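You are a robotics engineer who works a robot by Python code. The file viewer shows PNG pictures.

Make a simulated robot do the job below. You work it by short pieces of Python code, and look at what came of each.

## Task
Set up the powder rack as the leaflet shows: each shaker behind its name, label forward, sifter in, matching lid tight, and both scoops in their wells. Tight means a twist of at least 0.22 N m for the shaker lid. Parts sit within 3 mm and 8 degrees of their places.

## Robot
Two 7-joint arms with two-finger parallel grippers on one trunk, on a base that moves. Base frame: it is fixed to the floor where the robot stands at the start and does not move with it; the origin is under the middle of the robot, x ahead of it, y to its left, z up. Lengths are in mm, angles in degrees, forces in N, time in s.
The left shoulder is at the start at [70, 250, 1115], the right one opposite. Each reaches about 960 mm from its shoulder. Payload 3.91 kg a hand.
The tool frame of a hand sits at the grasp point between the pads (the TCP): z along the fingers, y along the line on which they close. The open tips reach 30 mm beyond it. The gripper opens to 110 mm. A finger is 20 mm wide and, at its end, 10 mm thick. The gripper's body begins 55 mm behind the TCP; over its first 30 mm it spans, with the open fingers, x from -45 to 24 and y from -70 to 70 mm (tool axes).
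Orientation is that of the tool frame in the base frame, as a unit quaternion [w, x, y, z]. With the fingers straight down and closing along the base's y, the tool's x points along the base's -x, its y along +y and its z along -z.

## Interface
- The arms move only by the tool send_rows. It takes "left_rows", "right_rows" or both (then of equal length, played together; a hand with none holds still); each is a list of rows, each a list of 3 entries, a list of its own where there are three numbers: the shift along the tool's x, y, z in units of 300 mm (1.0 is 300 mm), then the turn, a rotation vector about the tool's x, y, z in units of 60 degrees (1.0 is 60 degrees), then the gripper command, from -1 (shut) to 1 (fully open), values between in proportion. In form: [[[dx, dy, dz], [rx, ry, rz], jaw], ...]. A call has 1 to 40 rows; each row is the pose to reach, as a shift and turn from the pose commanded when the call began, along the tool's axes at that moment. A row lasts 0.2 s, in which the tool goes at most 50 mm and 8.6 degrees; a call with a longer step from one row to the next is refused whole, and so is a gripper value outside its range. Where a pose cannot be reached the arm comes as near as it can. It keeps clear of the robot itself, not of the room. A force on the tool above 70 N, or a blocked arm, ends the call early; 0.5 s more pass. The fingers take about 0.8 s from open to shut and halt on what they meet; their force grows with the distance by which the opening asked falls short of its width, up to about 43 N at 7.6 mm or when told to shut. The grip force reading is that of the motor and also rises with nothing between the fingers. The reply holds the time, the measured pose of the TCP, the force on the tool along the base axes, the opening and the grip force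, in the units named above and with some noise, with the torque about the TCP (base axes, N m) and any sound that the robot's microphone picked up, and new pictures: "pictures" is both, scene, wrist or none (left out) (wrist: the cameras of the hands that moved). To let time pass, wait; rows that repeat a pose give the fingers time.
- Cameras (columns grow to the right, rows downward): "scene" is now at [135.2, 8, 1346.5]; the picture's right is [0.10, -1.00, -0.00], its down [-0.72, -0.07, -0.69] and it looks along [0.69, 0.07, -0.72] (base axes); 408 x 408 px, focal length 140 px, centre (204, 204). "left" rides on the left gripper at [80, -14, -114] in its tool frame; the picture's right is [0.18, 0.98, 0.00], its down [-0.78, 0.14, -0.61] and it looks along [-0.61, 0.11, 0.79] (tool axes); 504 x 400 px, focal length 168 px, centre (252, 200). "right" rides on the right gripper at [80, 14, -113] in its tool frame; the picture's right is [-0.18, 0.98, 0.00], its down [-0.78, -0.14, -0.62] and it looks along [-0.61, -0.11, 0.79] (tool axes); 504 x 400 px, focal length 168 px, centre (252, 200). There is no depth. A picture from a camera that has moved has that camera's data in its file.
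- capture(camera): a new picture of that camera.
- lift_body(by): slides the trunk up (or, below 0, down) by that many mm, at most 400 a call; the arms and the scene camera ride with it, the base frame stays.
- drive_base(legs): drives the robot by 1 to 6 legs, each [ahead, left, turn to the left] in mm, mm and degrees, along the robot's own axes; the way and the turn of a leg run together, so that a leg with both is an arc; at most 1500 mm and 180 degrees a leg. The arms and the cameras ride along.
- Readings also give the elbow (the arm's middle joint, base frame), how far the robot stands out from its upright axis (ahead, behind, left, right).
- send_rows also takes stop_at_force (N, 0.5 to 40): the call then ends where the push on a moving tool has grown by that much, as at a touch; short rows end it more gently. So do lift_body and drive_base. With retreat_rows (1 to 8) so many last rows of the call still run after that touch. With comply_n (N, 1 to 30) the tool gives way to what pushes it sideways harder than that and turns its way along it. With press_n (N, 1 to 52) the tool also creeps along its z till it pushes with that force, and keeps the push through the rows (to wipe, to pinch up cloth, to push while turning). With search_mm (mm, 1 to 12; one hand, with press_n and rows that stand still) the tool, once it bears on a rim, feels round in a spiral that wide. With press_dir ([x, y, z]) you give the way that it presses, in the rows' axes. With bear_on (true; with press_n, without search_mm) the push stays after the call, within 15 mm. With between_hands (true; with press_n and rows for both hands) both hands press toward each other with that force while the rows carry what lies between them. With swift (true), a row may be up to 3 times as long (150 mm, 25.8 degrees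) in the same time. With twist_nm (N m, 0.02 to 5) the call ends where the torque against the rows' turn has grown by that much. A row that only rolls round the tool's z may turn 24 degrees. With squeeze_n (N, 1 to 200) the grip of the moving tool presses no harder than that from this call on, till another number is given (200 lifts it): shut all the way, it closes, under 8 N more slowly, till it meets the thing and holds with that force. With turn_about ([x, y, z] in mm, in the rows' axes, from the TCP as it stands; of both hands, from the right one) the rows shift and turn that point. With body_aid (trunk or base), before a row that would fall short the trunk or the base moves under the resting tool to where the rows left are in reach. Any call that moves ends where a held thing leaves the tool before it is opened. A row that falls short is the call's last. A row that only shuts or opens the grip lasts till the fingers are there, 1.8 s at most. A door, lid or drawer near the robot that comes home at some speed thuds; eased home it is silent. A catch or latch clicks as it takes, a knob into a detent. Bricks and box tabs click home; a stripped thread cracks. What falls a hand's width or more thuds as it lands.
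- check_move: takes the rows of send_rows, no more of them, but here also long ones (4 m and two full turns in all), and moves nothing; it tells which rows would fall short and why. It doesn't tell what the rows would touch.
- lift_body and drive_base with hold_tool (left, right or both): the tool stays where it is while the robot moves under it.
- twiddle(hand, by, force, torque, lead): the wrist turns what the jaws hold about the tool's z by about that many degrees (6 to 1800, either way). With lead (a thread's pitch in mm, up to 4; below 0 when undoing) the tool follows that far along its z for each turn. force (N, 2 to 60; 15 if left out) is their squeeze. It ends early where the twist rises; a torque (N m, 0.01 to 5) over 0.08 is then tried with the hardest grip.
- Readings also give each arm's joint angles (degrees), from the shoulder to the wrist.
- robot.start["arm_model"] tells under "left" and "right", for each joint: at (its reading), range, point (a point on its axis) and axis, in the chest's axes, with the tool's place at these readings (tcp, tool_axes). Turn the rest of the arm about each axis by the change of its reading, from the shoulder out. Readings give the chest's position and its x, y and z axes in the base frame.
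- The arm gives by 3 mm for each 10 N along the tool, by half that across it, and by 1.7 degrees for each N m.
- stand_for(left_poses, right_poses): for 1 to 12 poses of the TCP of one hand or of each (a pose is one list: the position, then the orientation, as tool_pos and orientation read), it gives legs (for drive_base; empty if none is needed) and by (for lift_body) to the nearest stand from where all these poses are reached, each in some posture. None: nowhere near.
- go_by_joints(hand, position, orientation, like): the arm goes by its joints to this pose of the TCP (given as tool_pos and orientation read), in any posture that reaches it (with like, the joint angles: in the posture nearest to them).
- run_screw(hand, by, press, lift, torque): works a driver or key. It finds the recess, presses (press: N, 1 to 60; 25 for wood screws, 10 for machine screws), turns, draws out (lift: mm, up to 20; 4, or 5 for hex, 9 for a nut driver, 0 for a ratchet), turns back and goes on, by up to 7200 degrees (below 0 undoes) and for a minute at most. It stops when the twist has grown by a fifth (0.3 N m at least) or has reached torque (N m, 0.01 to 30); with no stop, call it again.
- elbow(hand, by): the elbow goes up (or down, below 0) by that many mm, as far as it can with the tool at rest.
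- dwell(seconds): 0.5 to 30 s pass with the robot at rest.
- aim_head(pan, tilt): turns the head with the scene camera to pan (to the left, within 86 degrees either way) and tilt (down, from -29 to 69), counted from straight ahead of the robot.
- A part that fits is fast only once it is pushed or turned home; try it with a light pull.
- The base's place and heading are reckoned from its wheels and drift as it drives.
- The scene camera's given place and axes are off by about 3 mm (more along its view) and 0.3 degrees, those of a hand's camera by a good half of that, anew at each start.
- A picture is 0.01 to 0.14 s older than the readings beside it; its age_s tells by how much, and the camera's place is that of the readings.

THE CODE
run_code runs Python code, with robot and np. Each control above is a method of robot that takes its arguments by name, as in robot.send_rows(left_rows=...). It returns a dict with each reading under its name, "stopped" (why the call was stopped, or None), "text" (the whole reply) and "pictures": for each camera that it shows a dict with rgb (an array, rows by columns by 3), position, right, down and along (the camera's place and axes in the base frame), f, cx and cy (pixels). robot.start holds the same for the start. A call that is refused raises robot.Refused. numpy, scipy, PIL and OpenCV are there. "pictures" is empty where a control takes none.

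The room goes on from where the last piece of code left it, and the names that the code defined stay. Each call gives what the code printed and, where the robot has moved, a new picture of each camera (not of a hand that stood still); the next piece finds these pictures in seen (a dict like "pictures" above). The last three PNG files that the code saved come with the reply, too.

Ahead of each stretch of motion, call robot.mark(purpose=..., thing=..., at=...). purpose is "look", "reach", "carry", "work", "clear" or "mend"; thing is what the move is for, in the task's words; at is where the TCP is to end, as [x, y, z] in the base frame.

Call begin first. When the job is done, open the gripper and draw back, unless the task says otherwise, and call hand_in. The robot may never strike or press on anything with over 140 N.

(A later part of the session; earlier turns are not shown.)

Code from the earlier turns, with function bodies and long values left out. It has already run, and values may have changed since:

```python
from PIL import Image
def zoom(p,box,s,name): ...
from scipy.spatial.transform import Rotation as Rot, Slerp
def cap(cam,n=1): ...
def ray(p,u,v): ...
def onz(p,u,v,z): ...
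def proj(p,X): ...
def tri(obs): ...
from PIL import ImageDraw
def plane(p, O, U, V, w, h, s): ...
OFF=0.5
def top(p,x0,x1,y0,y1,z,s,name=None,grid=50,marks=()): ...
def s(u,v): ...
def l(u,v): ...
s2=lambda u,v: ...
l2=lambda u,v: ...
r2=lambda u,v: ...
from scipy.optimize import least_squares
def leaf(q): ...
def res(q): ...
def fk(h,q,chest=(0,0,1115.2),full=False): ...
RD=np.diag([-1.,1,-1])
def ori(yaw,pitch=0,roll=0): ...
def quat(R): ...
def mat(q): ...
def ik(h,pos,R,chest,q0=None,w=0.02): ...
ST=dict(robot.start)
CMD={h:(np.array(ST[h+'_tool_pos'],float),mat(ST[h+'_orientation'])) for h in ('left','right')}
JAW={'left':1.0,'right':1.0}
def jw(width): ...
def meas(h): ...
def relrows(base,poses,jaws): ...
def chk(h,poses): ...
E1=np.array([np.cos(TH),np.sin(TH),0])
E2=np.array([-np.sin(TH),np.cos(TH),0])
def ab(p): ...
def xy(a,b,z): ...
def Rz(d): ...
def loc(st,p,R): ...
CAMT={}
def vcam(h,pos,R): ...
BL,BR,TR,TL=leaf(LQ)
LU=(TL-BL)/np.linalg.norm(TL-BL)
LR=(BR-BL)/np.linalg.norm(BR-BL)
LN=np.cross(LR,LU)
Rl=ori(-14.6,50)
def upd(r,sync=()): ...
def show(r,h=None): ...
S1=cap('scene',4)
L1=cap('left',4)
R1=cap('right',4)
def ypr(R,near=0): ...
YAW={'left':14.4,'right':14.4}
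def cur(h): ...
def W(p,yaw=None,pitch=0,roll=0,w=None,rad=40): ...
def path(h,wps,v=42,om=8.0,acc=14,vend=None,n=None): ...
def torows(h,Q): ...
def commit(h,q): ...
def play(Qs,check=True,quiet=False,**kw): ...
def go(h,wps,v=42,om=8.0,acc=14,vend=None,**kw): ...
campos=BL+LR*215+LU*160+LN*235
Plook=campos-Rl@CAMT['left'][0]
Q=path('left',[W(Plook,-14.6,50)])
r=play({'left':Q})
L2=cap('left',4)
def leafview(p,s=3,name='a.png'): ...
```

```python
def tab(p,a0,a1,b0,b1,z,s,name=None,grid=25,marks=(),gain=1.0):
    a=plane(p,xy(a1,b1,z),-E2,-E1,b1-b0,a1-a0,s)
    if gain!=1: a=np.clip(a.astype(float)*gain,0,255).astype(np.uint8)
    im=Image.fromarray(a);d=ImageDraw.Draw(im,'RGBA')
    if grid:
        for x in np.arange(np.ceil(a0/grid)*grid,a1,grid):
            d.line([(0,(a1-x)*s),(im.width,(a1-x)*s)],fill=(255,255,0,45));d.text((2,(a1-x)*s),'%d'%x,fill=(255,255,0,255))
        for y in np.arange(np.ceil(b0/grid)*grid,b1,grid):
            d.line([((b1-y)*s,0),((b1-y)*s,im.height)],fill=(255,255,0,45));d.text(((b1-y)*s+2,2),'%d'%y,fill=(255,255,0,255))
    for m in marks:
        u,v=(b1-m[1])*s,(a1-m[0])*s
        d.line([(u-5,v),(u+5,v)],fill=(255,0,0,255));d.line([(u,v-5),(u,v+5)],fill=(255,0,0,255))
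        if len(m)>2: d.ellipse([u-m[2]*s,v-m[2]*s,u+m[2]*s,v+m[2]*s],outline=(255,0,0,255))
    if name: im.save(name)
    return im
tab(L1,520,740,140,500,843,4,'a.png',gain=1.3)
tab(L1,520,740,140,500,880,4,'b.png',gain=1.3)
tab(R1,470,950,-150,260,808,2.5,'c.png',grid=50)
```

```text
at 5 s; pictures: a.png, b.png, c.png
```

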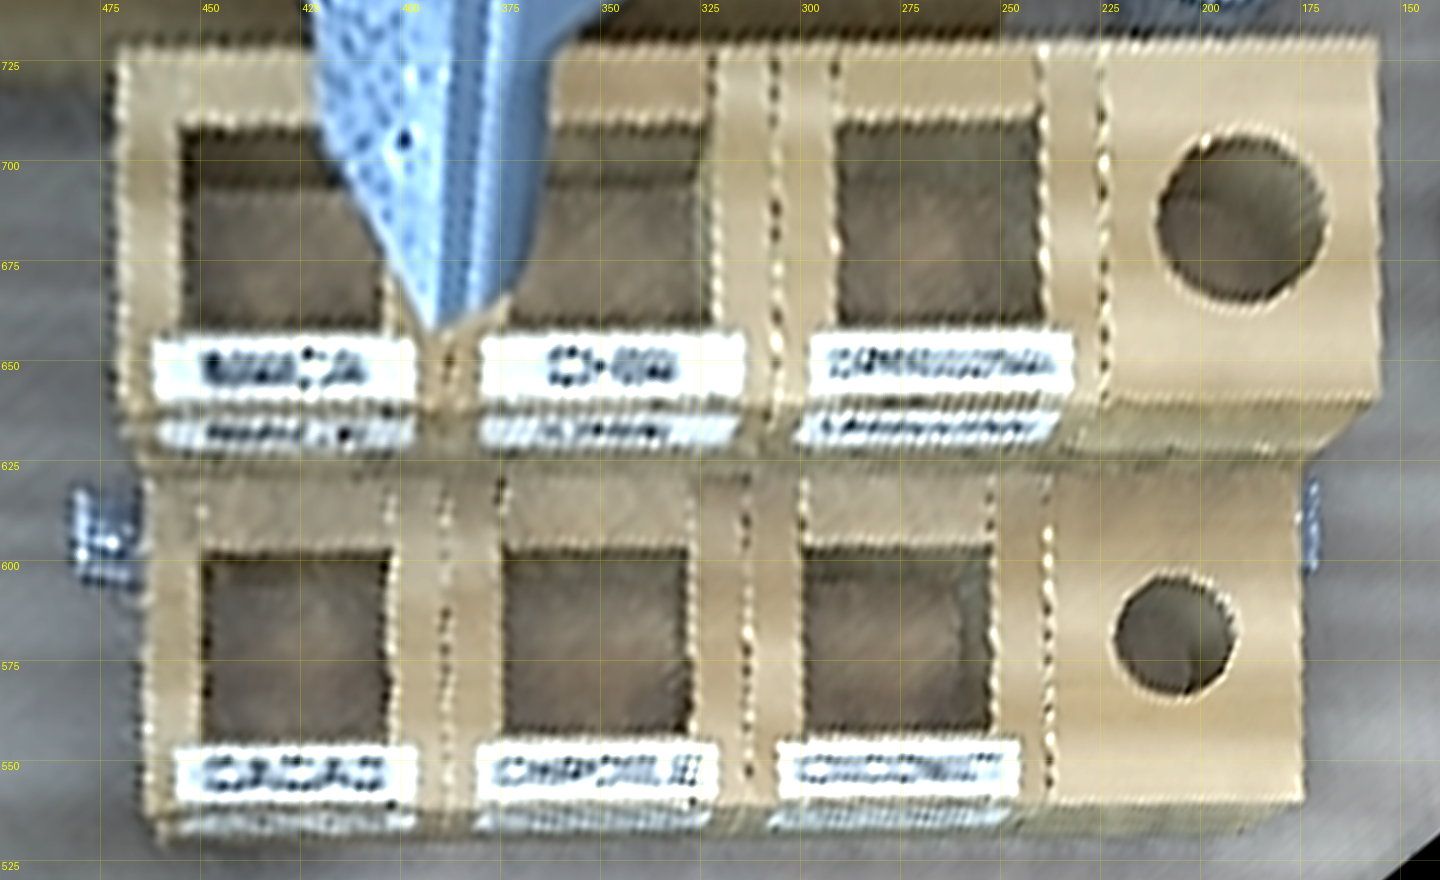

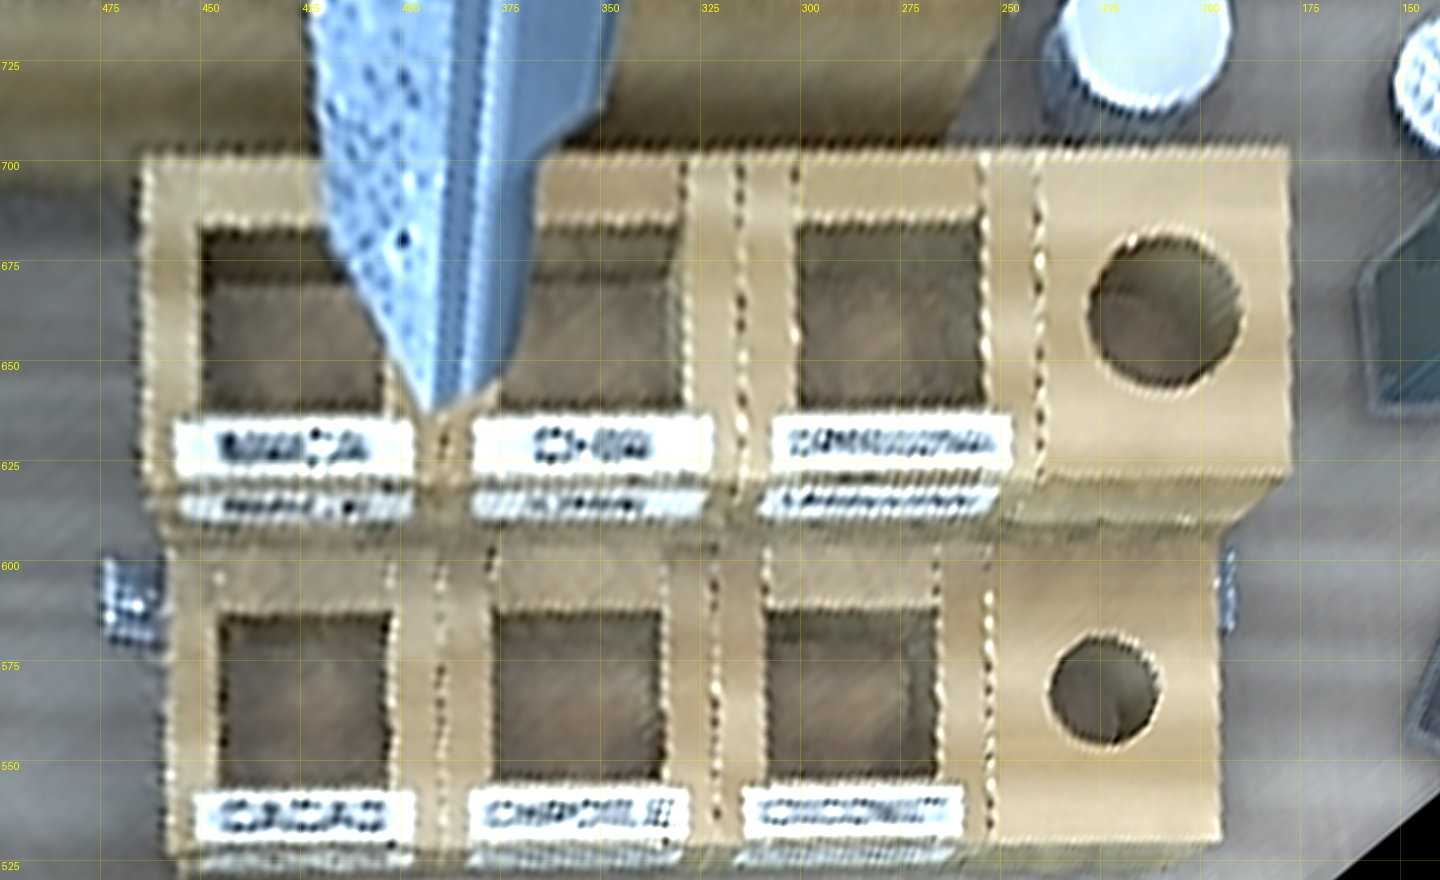

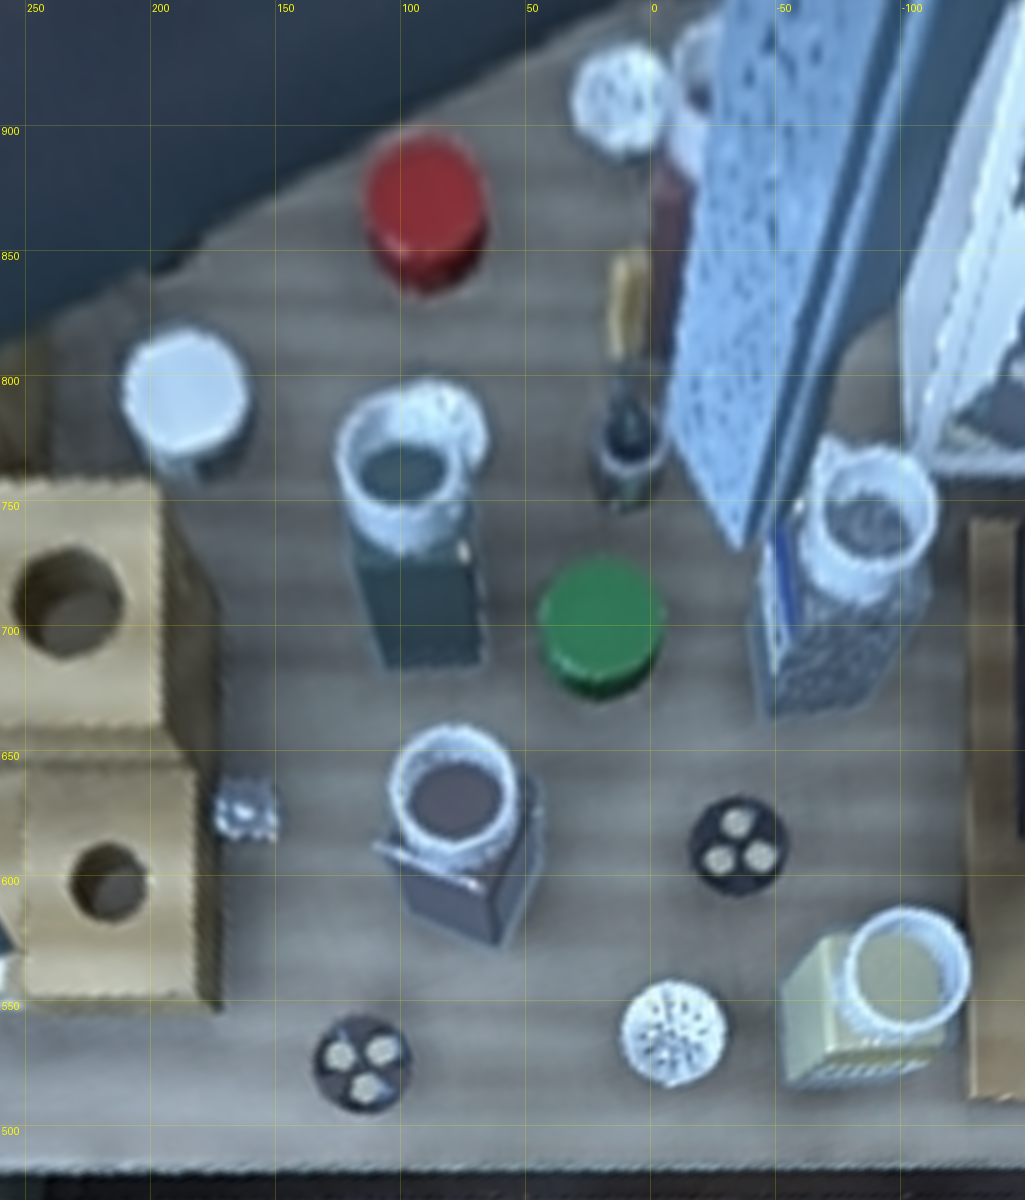

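```python
def chest():
    return np.array(ST['chest position'],float),np.array(ST['chest axes'],float).T
def iks(h,Q):
    c,A=chest();q=np.array(ST[h+'_joint angles'],float);out=[]
    for x in Q:
        q,e,el=ik(h,A.T@(x[:3]-c),A.T@ori(*x[3:6]),np.zeros(3),q);el=A@el+c
        out.append(np.r_[q,e,ab(el),el[2]])
    return np.array(out)
parkL=W(xy(385,480,1035),-28,50)
Q=path('left',[parkL]);print(iks('left',Q).round());print(robot.check_move(left_rows=torows('left',Q))['text'])
tab(R1,490,610,-150,-20,805,7,'a.png',grid=10)
tab(R1,490,610,-150,-20,892,7,'b.png',grid=10)
tab(S1,490,610,-150,-20,892,7,'c.png',grid=10)
```

```text
[[  94.   27.  -79.   75. -108.   57. -157.    0.  280.  574. 1148.]
 [  94.   30.  -79.   80. -108.   57. -156.    0.  264.  585. 1145.]
 [  93.   34.  -79.   86. -108.   57. -154.    0.  237.  602. 1140.]
 [  93.   39.  -79.   94. -108.   57. -153.    0.  204.  619. 1135.]
 [  92.   45.  -78.  101. -107.   57. -153.    0.  169.  633. 1129.]
 [  91.   50.  -78.  107. -107.   56. -153.    0.  133.  643. 1124.]
 [  90.   56.  -78.  113. -105.   55. -153.    0.   96.  650. 1120.]
 [  89.   61.  -77.  119. -104.   54. -155.    0.   57.  654. 1116.]
 [  88.   67.  -77.  124. -102.   53. -157.    0.   16.  653. 1114.]
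 [  87.   73.  -77.  128.  -99.   51. -160.    0.  -26.  648. 1113.]
 [  86.   78.  -77.  131.  -97.   49. -163.    0.  -61.  641. 1114.]
 [  86.   82.  -77.  134.  -95.   48. -166.    0.  -86.  633. 1115.]
 [  85.   84.  -77.  135.  -93.   47. -168.    0. -102.  628. 1116.]
 [  85.   85.  -77.  135.  -93.   47. -169.    0. -107.  626. 1116.]]
every row is in reach
at 5 s; pictures: scene, a.png, b.png, c.png
```

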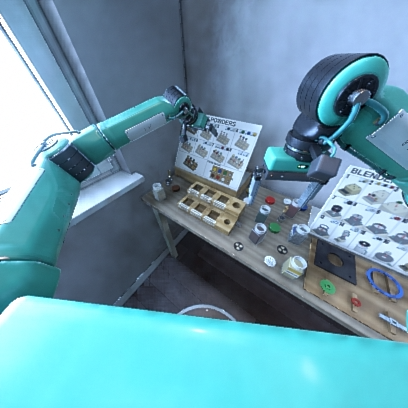

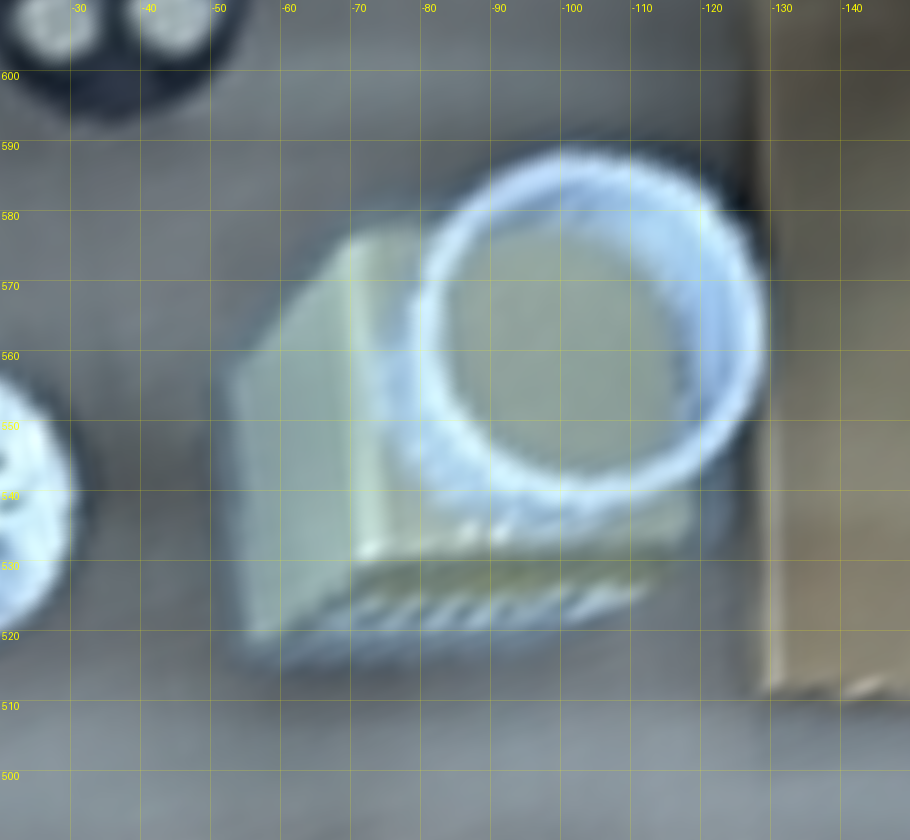

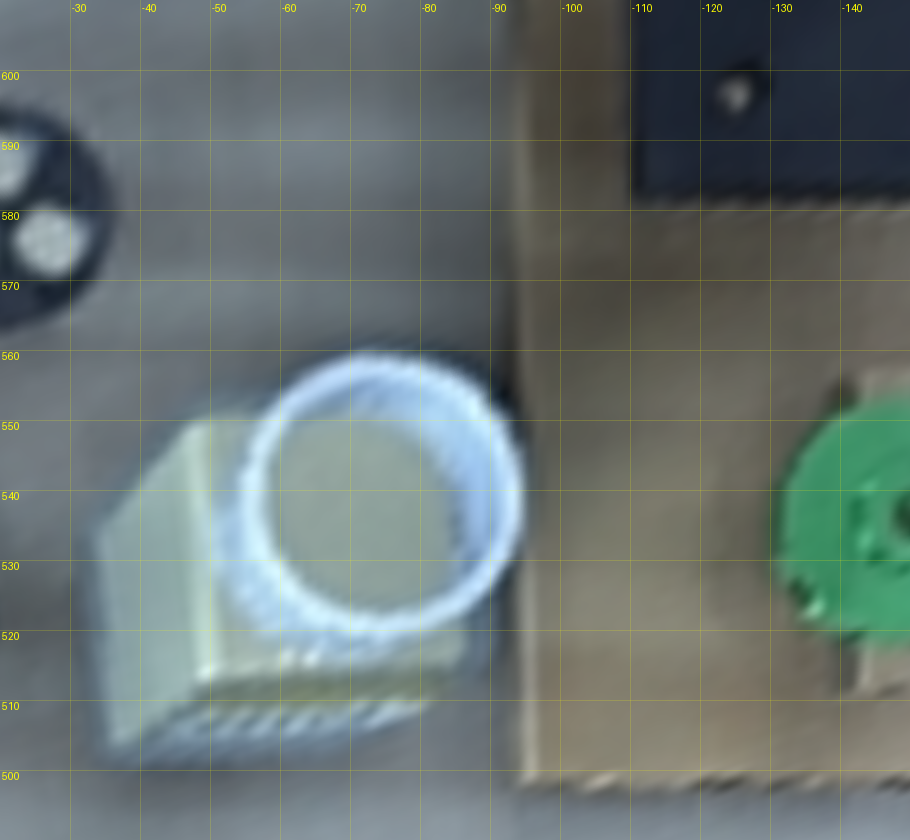

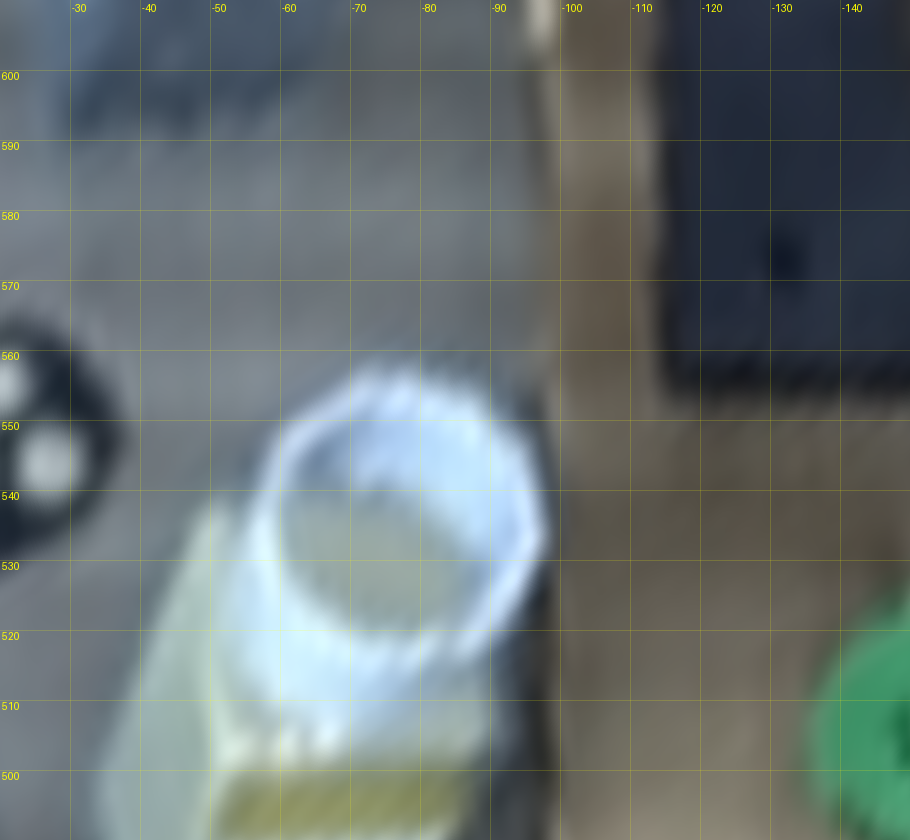

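```python
robot.mark(purpose='clear',thing='leaflet',at=[float(x) for x in parkL['p']])
r=robot.elbow(hand='left',by=150);upd(r);print(r['text'])
Q=path('left',[parkL]);print(iks('left',Q).round());print(robot.check_move(left_rows=torows('left',Q))['text'])
```

```text
time_s: 6.7
left_tool_pos: [871.6, 252.4, 1116.3]
left_orientation: [0.419, 0.116, 0.899, -0.052]
left_wrist_force: [-0.3, -0.1, 0.1]
left_wrist_torque: [0.03, 0.01, -0.02]
left_width: 110.0
left_grip_force: 0.1
left_joint angles: [121.0, 21.1, -123.7, 74.8, -75.5, 31.5, -155.2]
left_elbow: [392.7, 442.2, 1298.8]
right_tool_pos: [520.8, -67.6, 1120.8]
right_orientation: [-0.001, -0.125, 0.992, 0.0]
right_wrist_force: [0.7, 0.4, 0.6]
right_wrist_torque: [-0.02, 0.03, 0.01]
right_width: 110.0
right_grip_force: 0.1
right_joint angles: [94.2, 37.3, -58.6, 124.8, -66.2, 115.2, -86.2]
right_elbow: [600.3, -391.0, 1149.0]
trunk travel left (down, up): [-550.0, 390.0]
robot x, y, heading: [97.4, -26.7, 14.4]
stands out: [874.0, 290.0, 465.0, 562.0]
chest position: [103.0, -23.9, 1113.8]
chest axes: [[0.9686, 0.2487, -0.004], [-0.2487, 0.9686, 0.0007], [0.0041, 0.0004, 1.0]]
head pan, tilt: [5.6, 46.2]
[[ 120.   22. -124.   75.  -75.   31. -156.    0.  264.  532. 1296.]
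 [ 122.   24. -125.   79.  -77.   30. -154.    0.  248.  541. 1301.]
 [ 124.   28. -126.   86.  -80.   28. -152.    0.  222.  554. 1307.]
 [ 127.   32. -128.   94.  -84.   27. -149.    0.  190.  568. 1312.]
 [ 129.   37. -130.  101.  -87.   26. -147.    0.  156.  582. 1312.]
 [ 132.   42. -132.  107.  -90.   25. -146.    0.  122.  594. 1309.]
 [ 134.   47. -134.  113.  -93.   26. -146.    0.   86.  605. 1300.]
 [ 136.   53. -136.  118.  -94.   26. -148.    0.   48.  615. 1287.]
 [ 139.   59. -137.  124.  -95.   28. -152.    0.    8.  622. 1267.]
 [ 141.   66. -139.  128.  -94.   30. -157.    0.  -32.  627. 1240.]
 [ 143.   73. -140.  131.  -93.   33. -161.    0.  -66.  627. 1211.]
 [ 145.   78. -141.  133.  -91.   37. -165.    0.  -91.  625. 1185.]
 [ 146.   81. -141.  135.  -91.   39. -168.    0. -106.  623. 1167.]
 [ 146.   82. -141.  135.  -91.   40. -169.    0. -111.  622. 1160.]]
every row is in reach
at 7 s; pictures: scene
```

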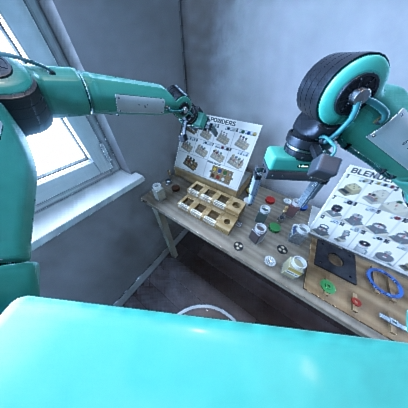

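```python
CMD['left']=(meas('left')[0],CMD['left'][1])
parkL=W(xy(390,470,1040),-22,40)
QL=path('left',[parkL]);o=iks('left',QL);print(o[::3].round(),o[-1].round())
pre=xy(539,-74.5,945)
QR=path('right',[W(pre,-9.5,w=66)],n=len(QL));print(iks('right',QR)[-1].round())
assert o[:,9].max()<622
robot.mark(purpose='reach',thing='maca shaker',at=[float(x) for x in pre])
r=play({'left':QL,'right':QR});print(r['text'])
R2=cap('right',4);L3=cap('left',4);S2=cap('scene',4)
zoom(R2,(100,0,420,240),4,'a.png')
zoom(L3,(100,0,420,240),4,'b.png')
```

```text
[[ 121.   22. -124.   75.  -75.   31. -156.    0.  264.  531. 1298.]
 [ 128.   32. -129.   95.  -83.   30. -148.    0.  187.  565. 1319.]
 [ 137.   46. -135.  115.  -89.   32. -145.    0.   83.  598. 1314.]
 [ 146.   63. -141.  130.  -91.   39. -151.    0.  -27.  618. 1266.]
 [ 151.   72. -143.  135.  -90.   45. -155.    0.  -74.  621. 1226.]] [ 151.   72. -143.  135.  -90.   45. -155.    0.  -74.  621. 1226.]
[  70.   71.  -64.  144.  -87.  100.  -84.    1.  593. -435. 1072.]
Traceback (most recent call last):
  File "code17", line 9, in <module>
    r=play({'left':QL,'right':QR});print(r['text'])
  File "code12", line 42, in play
    if 'every row is in reach' not in t: raise RuntimeError(t)
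                                         ^^^^^^^^^^^^^^^^^^^^^
RuntimeError: right hand would fall short: row 13 (row 13: joint 4 at its end (1 is at the shoulder); short by 4.0 mm and 0.0 degrees; the last pose is in reach with the trunk moved by -50.0 mm; with body_aid the robot looks for a place from which the rows are in reach)
at 7 s; pictures: scene
```

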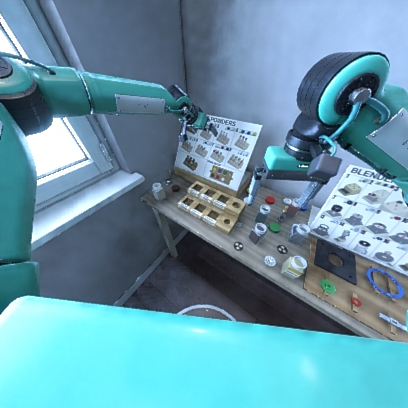

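```python
for z in (945,925,905,890,875,865):
    for da in (0,6):
        Q=path('right',[W(xy(549,-70,950),-9.5,w=66),W(xy(539+da,-74.5,z),-9.5,w=66)])
        print(z,da,robot.check_move(right_rows=torows('right',Q))['text'][:130])
```

```text
945 0 right hand would fall short: row 10 (row 10: joint 4 at its end (1 is at the shoulder); short by 4.0 mm and 0.0 degrees; the last 
945 6 every row is in reach
925 0 right hand would fall short: row 10 (row 10: joint 4 at its end (1 is at the shoulder); short by 6.0 mm and 0.0 degrees; the last 
925 6 every row is in reach
905 0 right hand would fall short: row 9, 10 (row 9: joint 4 at its end (1 is at the shoulder); short by 8.0 mm and 0.0 degrees; the las
905 6 every row is in reach
890 0 every row is in reach
890 6 every row is in reach
875 0 every row is in reach
875 6 every row is in reach
865 0 every row is in reach
865 6 every row is in reach
at 7 s; pictures: scene
```

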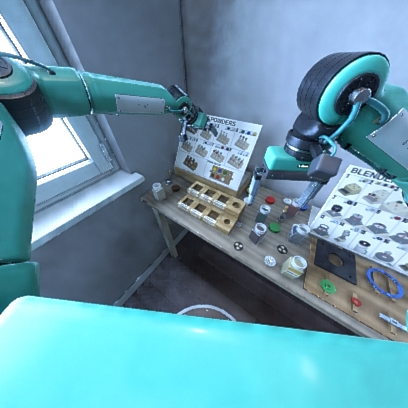

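```python
SAMP={'left':[],'right':[]}
def sample(h,p):
    t,R=meas(h);SAMP[h].append((R.T@(p['position']-t),R.T@np.array([p['right'],p['down'],p['along']]).T))
for h in SAMP: SAMP[h].append(CAMT[h])
sample('left',cap('left'));sample('right',cap('right'))
pre=xy(547,-72,947)
robot.mark(purpose='reach',thing='maca shaker',at=[float(x) for x in pre])
r=robot.lift_body(by=60);upd(r,('left','right'))
sample('left',cap('left'));sample('right',cap('right'))
parkL=W(xy(390,470,1080),-22,38)
QL=path('left',[parkL]);o=iks('left',QL);print(o[-1].round(),o[:,9].max())
QR=path('right',[W(pre,-9.5,w=66)],n=len(QL));print(iks('right',QR)[-1].round())
assert o[:,9].max()<626
r=play({'left':QL,'right':QR});print(r['text'])
R2=cap('right',4);L3=cap('left',4);S2=cap('scene',4);sample('left',L3);sample('right',R2)
for h in SAMP: print(np.array([s_[0] for s_ in SAMP[h]]))
zoom(R2,(100,0,420,240),4,'a.png')
zoom(L3,(100,0,420,240),4,'b.png')
```

```text
[ 149.   71. -145.  135.  -93.   45. -154.    0.  -65.  622. 1290.] 622.3738632143009
[  64.   71.  -70.  143.  -99.   94.  -86.    0.  589. -439. 1116.]
t 11.8 stopped: None
  left [ 499.2  354.7 1081.1] err [0.8 1.7 1.1] [-0.1 -0.2 -0.1] w 110.0 g 0.0 F [0.0, -0.4, -0.3] T [0.01, 0.01, 0.02] 
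    q [131.2, 76.0, -123.9, 135.3, -94.2, 52.4, -154.8] elbow ab [-70.1 635. ] 1241.0
  right [ 507.5 -211.1  949.9] err [-2.2  0.   2.9] [0.  0.2 0.3] w 66.2 g 0.2 F [-0.2, 0.5, 0.0] T [0.0, -0.02, 0.0] 
    q [78.3, 72.5, -84.9, 143.4, -97.0, 89.2, -85.6] elbow ab [ 589.2 -441.8] 1148.5
  >> left joints allow a turn about the tool's z of: [10.0, -320.0]
  >> right joints allow a turn about the tool's z of: [250.0, -80.0]
time_s: 11.8
left_tool_pos: [499.2, 354.7, 1081.1]
left_orientation: [0.321, 0.181, 0.927, -0.063]
left_wrist_force: [0.0, -0.4, -0.3]
left_wrist_torque: [0.01, 0.01, 0.02]
left_width: 110.0
left_grip_force: 0.0
left_joint angles: [131.2, 76.0, -123.9, 135.3, -94.2, 52.4, -154.8]
left_elbow: [96.6, 631.5, 1241.0]
right_tool_pos: [507.5, -211.1, 949.9]
right_orientation: [-0.002, 0.08, 0.997, 0.0]
right_wrist_force: [-0.2, 0.5, 0.0]
right_wrist_torque: [0.0, -0.02, 0.0]
right_width: 66.2
right_grip_force: 0.2
right_joint angles: [78.3, 72.5, -84.9, 143.4, -97.0, 89.2, -85.6]
right_elbow: [454.8, -579.2, 1148.5]
left joints allow a turn about the tool's z of: [10.0, -320.0]
right joints allow a turn about the tool's z of: [250.0, -80.0]
trunk travel left (down, up): [-610.0, 330.0]
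robot x, y, heading: [97.4, -26.7, 14.4]
stands out: [541.0, 290.0, 712.0, 693.0]
chest position: [101.1, -23.6, 1173.5]
chest axes: [[0.9686, 0.2487, -0.0025], [-0.2487, 0.9686, -0.0001], [0.0024, 0.0007, 1.0]]
head pan, tilt: [5.6, 46.2]
[[  78.7  -13.2 -114.3]
 [  78.3  -13.3 -112.5]
 [  77.5  -13.9 -112.5]
 [  79.1  -14.2 -113.4]]
[[  79.2   14.6 -113.3]
 [  79.7   12.1 -113.6]
 [  80.    13.2 -115.3]
 [  77.8   13.8 -113.4]]
at 12 s; pictures: scene, right, left, a.png, b.png
```

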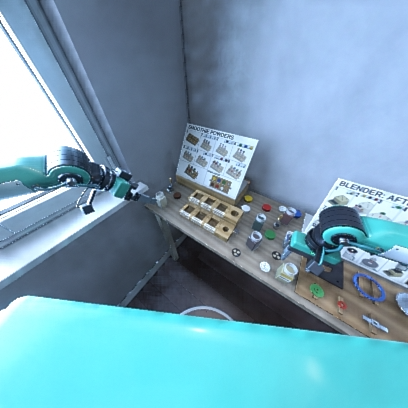

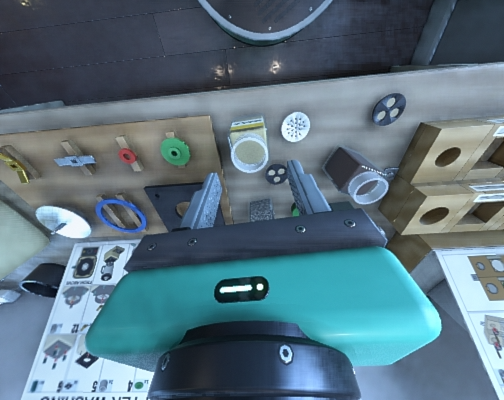

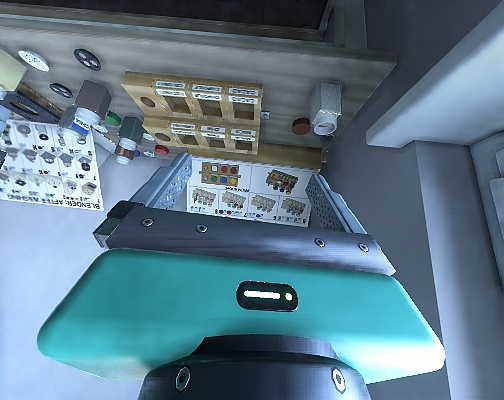

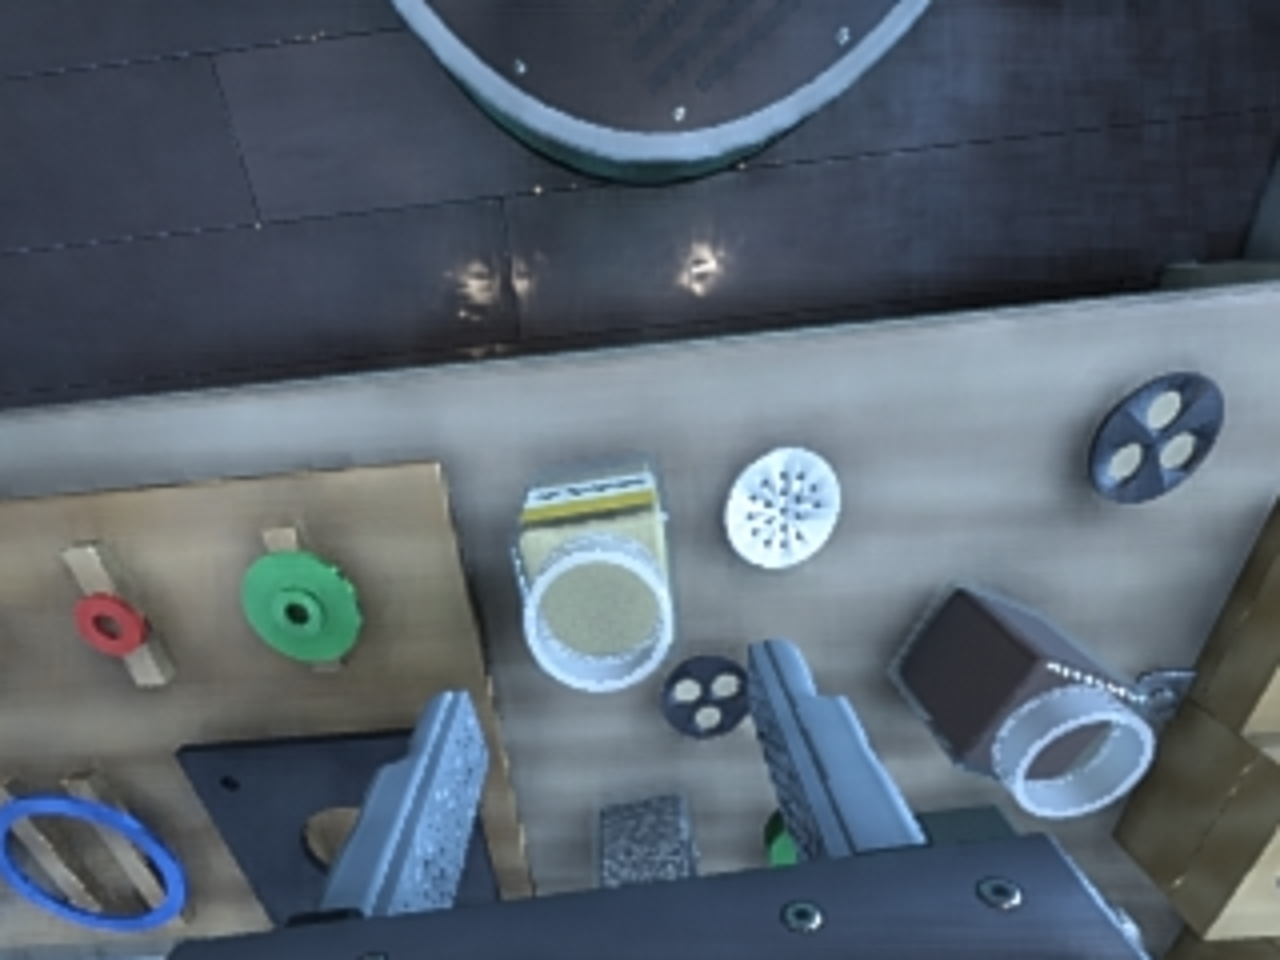

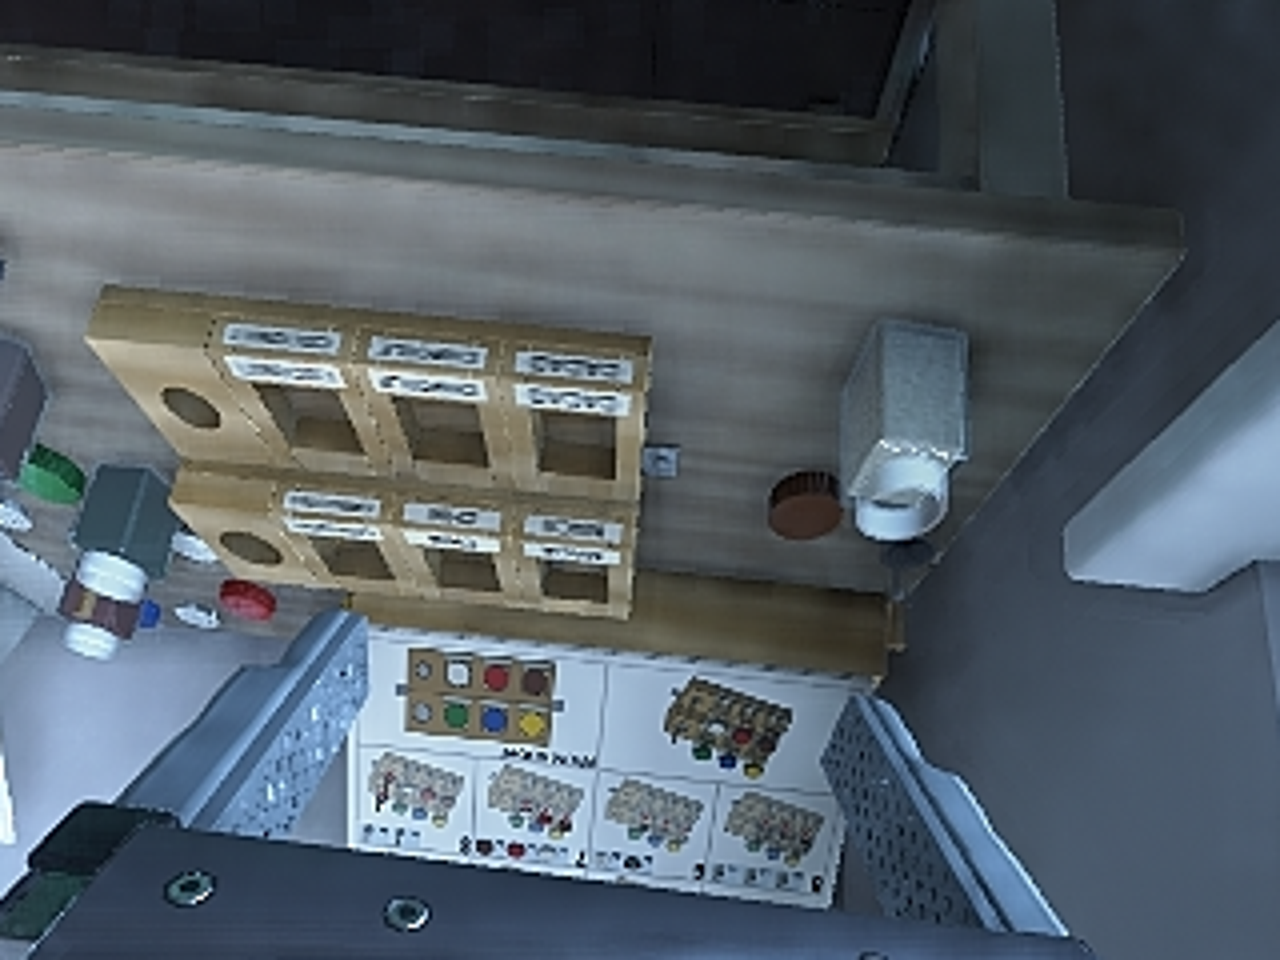

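```python
tab(R2,500,580,-115,-35,892,10,'a.png',grid=10)
tab(R2,490,580,-115,35,806,8,'b.png',grid=10)
def toolcam(h):
    c=np.mean([s_[0] for s_ in SAMP[h]],0);A=Rot.from_matrix([s_[1] for s_ in SAMP[h]]).mean().as_matrix()
    return c,A
CAMT={h:toolcam(h) for h in SAMP}
def tcam(h,p):
    q=vcam(h,np.zeros(3),np.eye(3));q['rgb']=p['rgb'];return q
def overlay(p,box,s,lines,name):
    x0,y0,x1,y1=box
    im=Image.fromarray(p['rgb'][y0:y1,x0:x1]).resize(((x1-x0)*s,(y1-y0)*s),Image.BICUBIC);d=ImageDraw.Draw(im)
    for L in lines:
        uv=(proj(p,np.array(L,float))-[x0,y0]+(0.5-OFF))*s
        d.line([tuple(x) for x in uv],fill=(255,0,0))
    im.save(name)
w=33
overlay(tcam('right',R2),(170,130,350,240),7,[[[10,sg*w,-50],[10,sg*w,30],[-10,sg*w,30],[-10,sg*w,-50]] for sg in(1,-1)]+[[[10,sg*(w+10),-50],[10,sg*(w+10),30],[10,sg*w,30]] for sg in(1,-1)],'c.png')
```

```text
at 12 s; pictures: a.png, b.png, c.png
```

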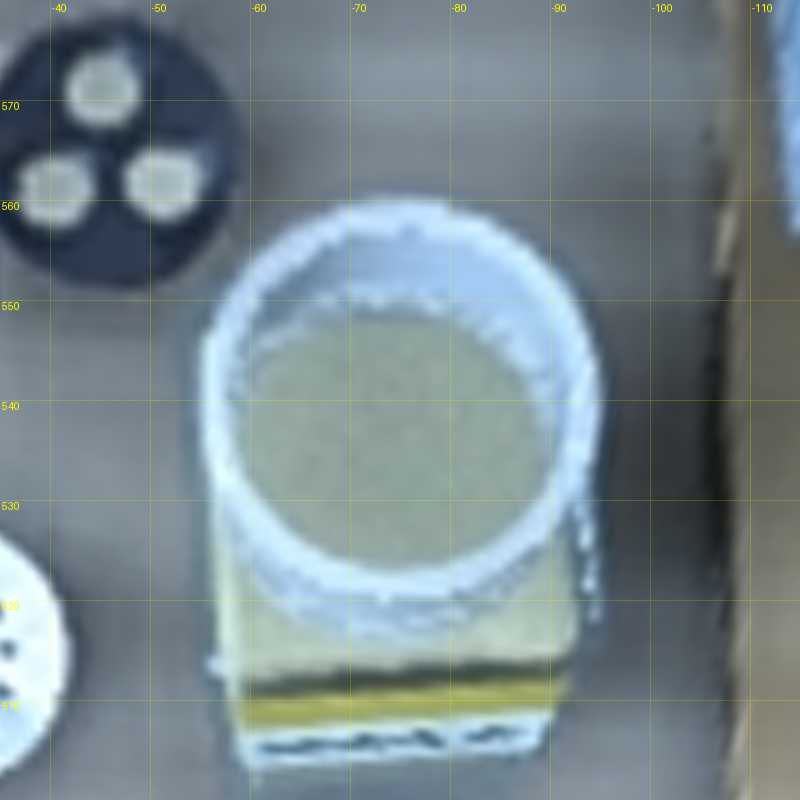

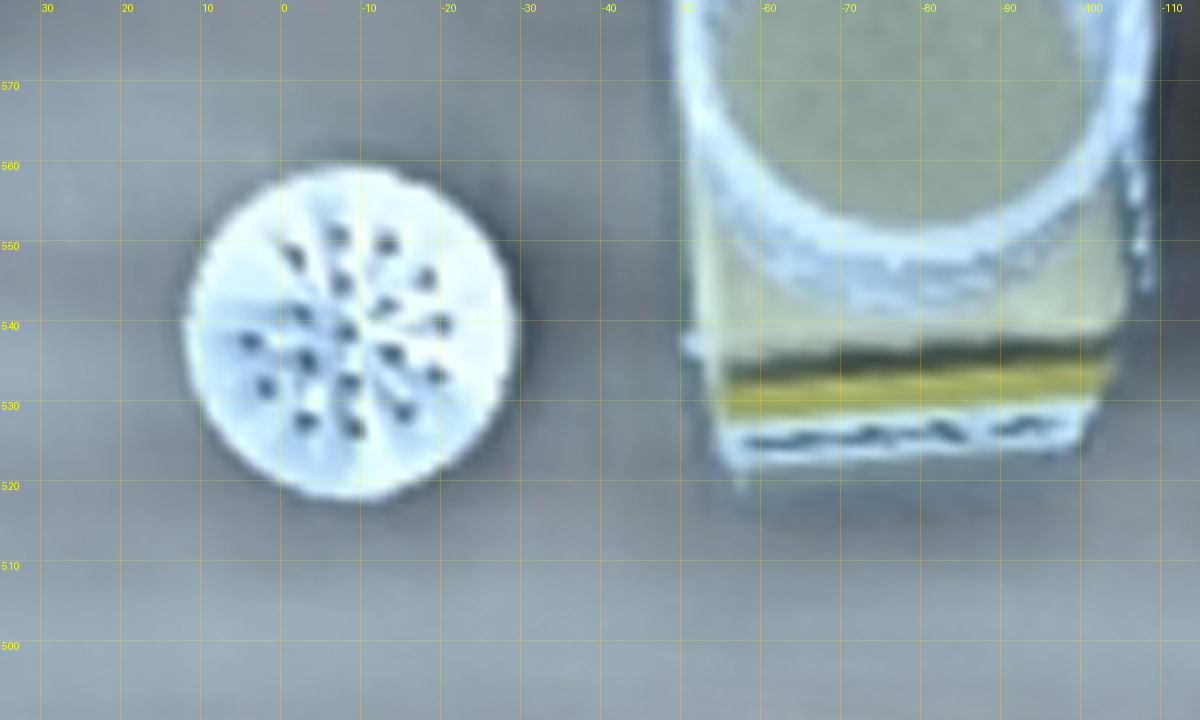

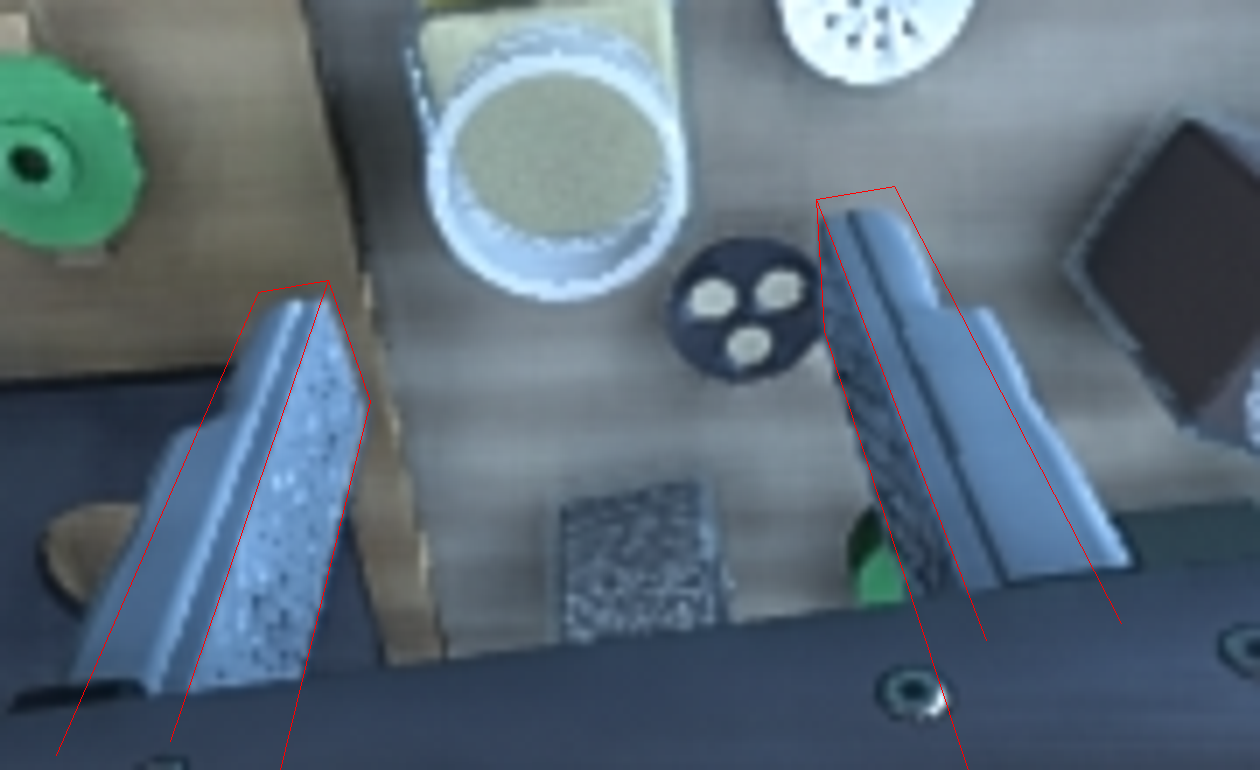

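```python
def exact(h,p):
    c,A=CAMT[h];R=np.array([p['right'],p['down'],p['along']]).T@A.T
    R=Rot.from_matrix(R).as_matrix()
    return p['position']-R@c,R
PICS=[]
def look(h,n=4,smp=True,tag=''):
    p=cap(h,n)
    if smp: sample(h,p);CAMT[h]=toolcam(h)
    t,R=exact(h,p);p['tcp']=t;p['R']=R;p['hand']=h;p['tag']=tag;PICS.append(p)
    print('  exact',h,'ab',ab(t),round(t[2],1),'ypr',ypr(R,YAW[h]),'vs cmd',t-CMD[h][0])
    CMD[h]=(t,R);return p
def grip(h,w,n=None,rows=1,**kw):
    q=cur(h);q[6]=jw(w)
    if n: kw['squeeze_n']=n
    return play({h:np.array([q]*rows)},check=False,**kw)
def mark(purpose,thing,p): robot.mark(purpose=purpose,thing=thing,at=[float(x) for x in p])
R2=look('right',smp=False,tag='maca pre')
g=xy(539.8,-75,875)
mark('reach','maca shaker',g)
go('right',[W(xy(540.5,-74.8,920),-11.3,w=62,rad=20),W(g,-11.3,w=60)],v=30)
R3=look('right',tag='maca at')
tab(R3,500,580,-115,-35,892,10,'a.png',grid=10,marks=[(*ab(R3['tcp']),20)])
```

```text
exact right ab [546.3 -72. ] 949.4 ypr [-9.2 -0.2  0. ] vs cmd [-0.7  0.2  2.4]
t 13.4 stopped: None
  right [ 501.5 -213.1  873.8] err [-0.5 -0.9 -1.2] [-0.  -0.5 -0.2] w 60.2 g 0.0 F [0.0, -0.3, 0.8] T [0.02, -0.01, 0.01] 
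    q [72.7, 71.6, -94.1, 141.9, -110.2, 81.8, -82.0] elbow ab [ 591.  -437.3] 1123.2
  >> right joints allow a turn about the tool's z of: [250.0, -90.0]
  exact right ab [538.7 -75.5] 874.3 ypr [-11.5   0.3   0. ] vs cmd [-1.2 -0.2 -0.7]
at 13 s; pictures: scene, right, a.png
```

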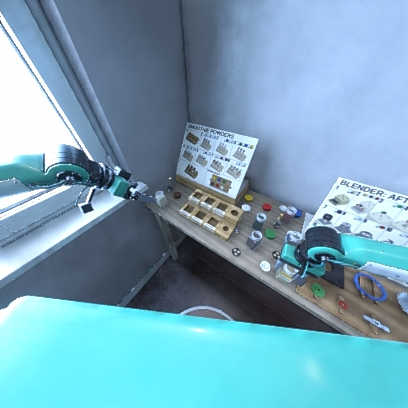

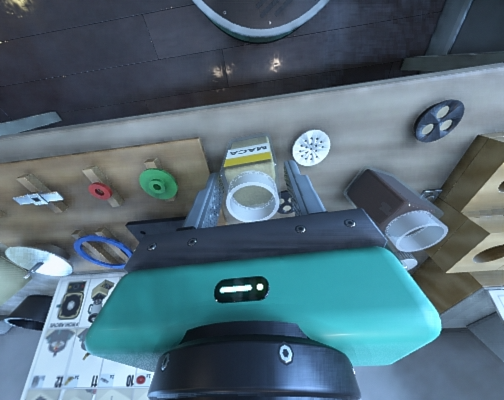

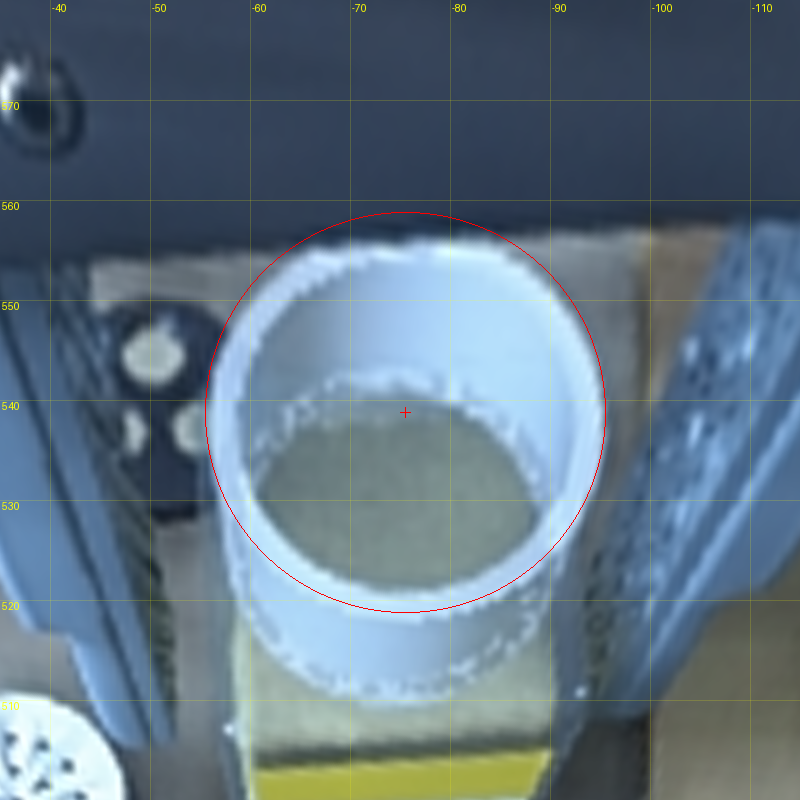

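```python
from scipy.ndimage import map_coordinates, gaussian_filter1d
def chan(p,mode='gray'):
    a=p['rgb'].astype(float)
    if mode=='gray': return a@[.3,.55,.15]
    return a@np.array(mode,float)
def edges(p,X,Nn,pol,rng=3.0,mode='gray',thr=3):
    # X points, Nn 3D normals (outward); pol=+1: brighter outside ; returns uv of edges
    G=chan(p,mode);uv=proj(p,X);n=proj(p,X+Nn*0.1)-uv;n/=np.linalg.norm(n,axis=1)[:,None]
    ts=np.arange(-rng-1,rng+1.01,0.125);out=[];keep=[]
    pts=uv[:,None,:]+ts[None,:,None]*n[:,None,:]-OFF
    V=map_coordinates(G,[pts[...,1],pts[...,0]],order=3,mode='nearest')
    D=gaussian_filter1d(V,4,axis=1,order=1)*8
    D=D*pol if pol else np.abs(D)
    for i in range(len(X)):
        d=D[i,8:-8];k=int(np.argmax(d))
        if d[k]<thr or k==0 or k==len(d)-1: continue
        if not(2<uv[i,0]<p['rgb'].shape[1]-2 and 2<uv[i,1]<p['rgb'].shape[0]-2): continue
        dk=0.5*(d[k-1]-d[k+1])/(d[k-1]-2*d[k]+d[k+1])
        out.append(uv[i]+(ts[8+k]+dk*0.125)*n[i]);keep.append(i)
    return np.array(out).reshape(-1,2),np.array(keep,int)
def arc(p,c,r,a0,a1,n=40):
    # angles measured from the direction camera->centre (0 = far side)
    d=np.array(c)-p['position'];t0=np.arctan2(d[1],d[0]);t=t0+np.radians(np.linspace(a0,a1,n))
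    Nn=np.stack([np.cos(t),np.sin(t),0*t],1);return np.array(c)+r*Nn,Nn
def back(p,uv,z):
    d=p['along']+np.outer((uv[:,0]-p['cx'])/p['f'],p['right'])+np.outer((uv[:,1]-p['cy'])/p['f'],p['down'])
    return p['position']+d*((z-p['position'][2])/d[:,2])[:,None]
def neck_pts(p,c,outer=((-95,95),),inner=((115,245),),ro=20,ri=17,rng=3):
    o=np.vstack([edges(p,*arc(p,c,ro,*a),-1,rng)[0] for a in outer]);i=np.vstack([edges(p,*arc(p,c,ri,*a),1,rng)[0] for a in inner])
    return o,i
obs=[(R1,*neck_pts(R1,xy(539.3,-74.7,892),rng=1.5)),(R2,*neck_pts(R2,xy(539.8,-75,892),rng=2)),(R3,*neck_pts(R3,xy(538,-75.5,892),outer=((-100,-50),(50,100)),rng=2))]
def fitneck(obs,x0,free=(0,1,2,3,4)):
    x0=np.array(x0,float);free=list(free)
    def f(y):
        x=x0.copy();x[free]=y;o=[]
        for p,uo,ui in obs:
            sc=p['f']/np.linalg.norm(p['position']-x[:3])
            for uv,r_ in((uo,x[3]),(ui,x[4])):
                if len(uv): o.append((np.linalg.norm(back(p,uv,x[2])[:,:2]-x[:2],axis=1)-r_)*sc)
        return np.concatenate(o)
    s_=least_squares(f,x0[free],loss='soft_l1',f_scale=0.3);x=x0.copy();x[free]=s_.x
    return x,np.sqrt(np.mean(s_.fun**2))
np.set_printoptions(precision=2)
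x,e=fitneck(obs,[*xy(539,-75,892),20,17]);print(ab(x),x[2:],e)
for o in obs:
    for z in (886,889,892):
        y,e=fitneck([o],[*x[:2],z,*x[3:]],(0,1,3,4));print(z,ab(y),y[3:],round(e,2))
print(np.array([s_[0] for s_ in SAMP['right']]))
```

```text
[541.21 -75.89] [887.45  20.74  17.39] 0.3757894841305219
886 [540.83 -76.55] [20.49 17.29] 0.07
889 [540.01 -75.53] [20.32 17.14] 0.07
892 [539.19 -74.52] [20.14 17.  ] 0.07
886 [542.52 -75.15] [20.79 17.62] 0.12
889 [541.24 -75.  ] [20.44 17.32] 0.12
892 [539.95 -74.86] [20.09 17.02] 0.12
886 [542.48 -76.11] [21.01 17.77] 0.13
889 [540.   -75.84] [20.39 17.25] 0.13
892 [537.52 -75.56] [19.77 16.73] 0.13
[[  79.23   14.6  -113.34]
 [  79.71   12.12 -113.64]
 [  80.05   13.24 -115.34]
 [  77.85   13.8  -113.39]
 [  79.83   14.31 -114.83]]
at 13 s; pictures: none, as the robot has not moved
```

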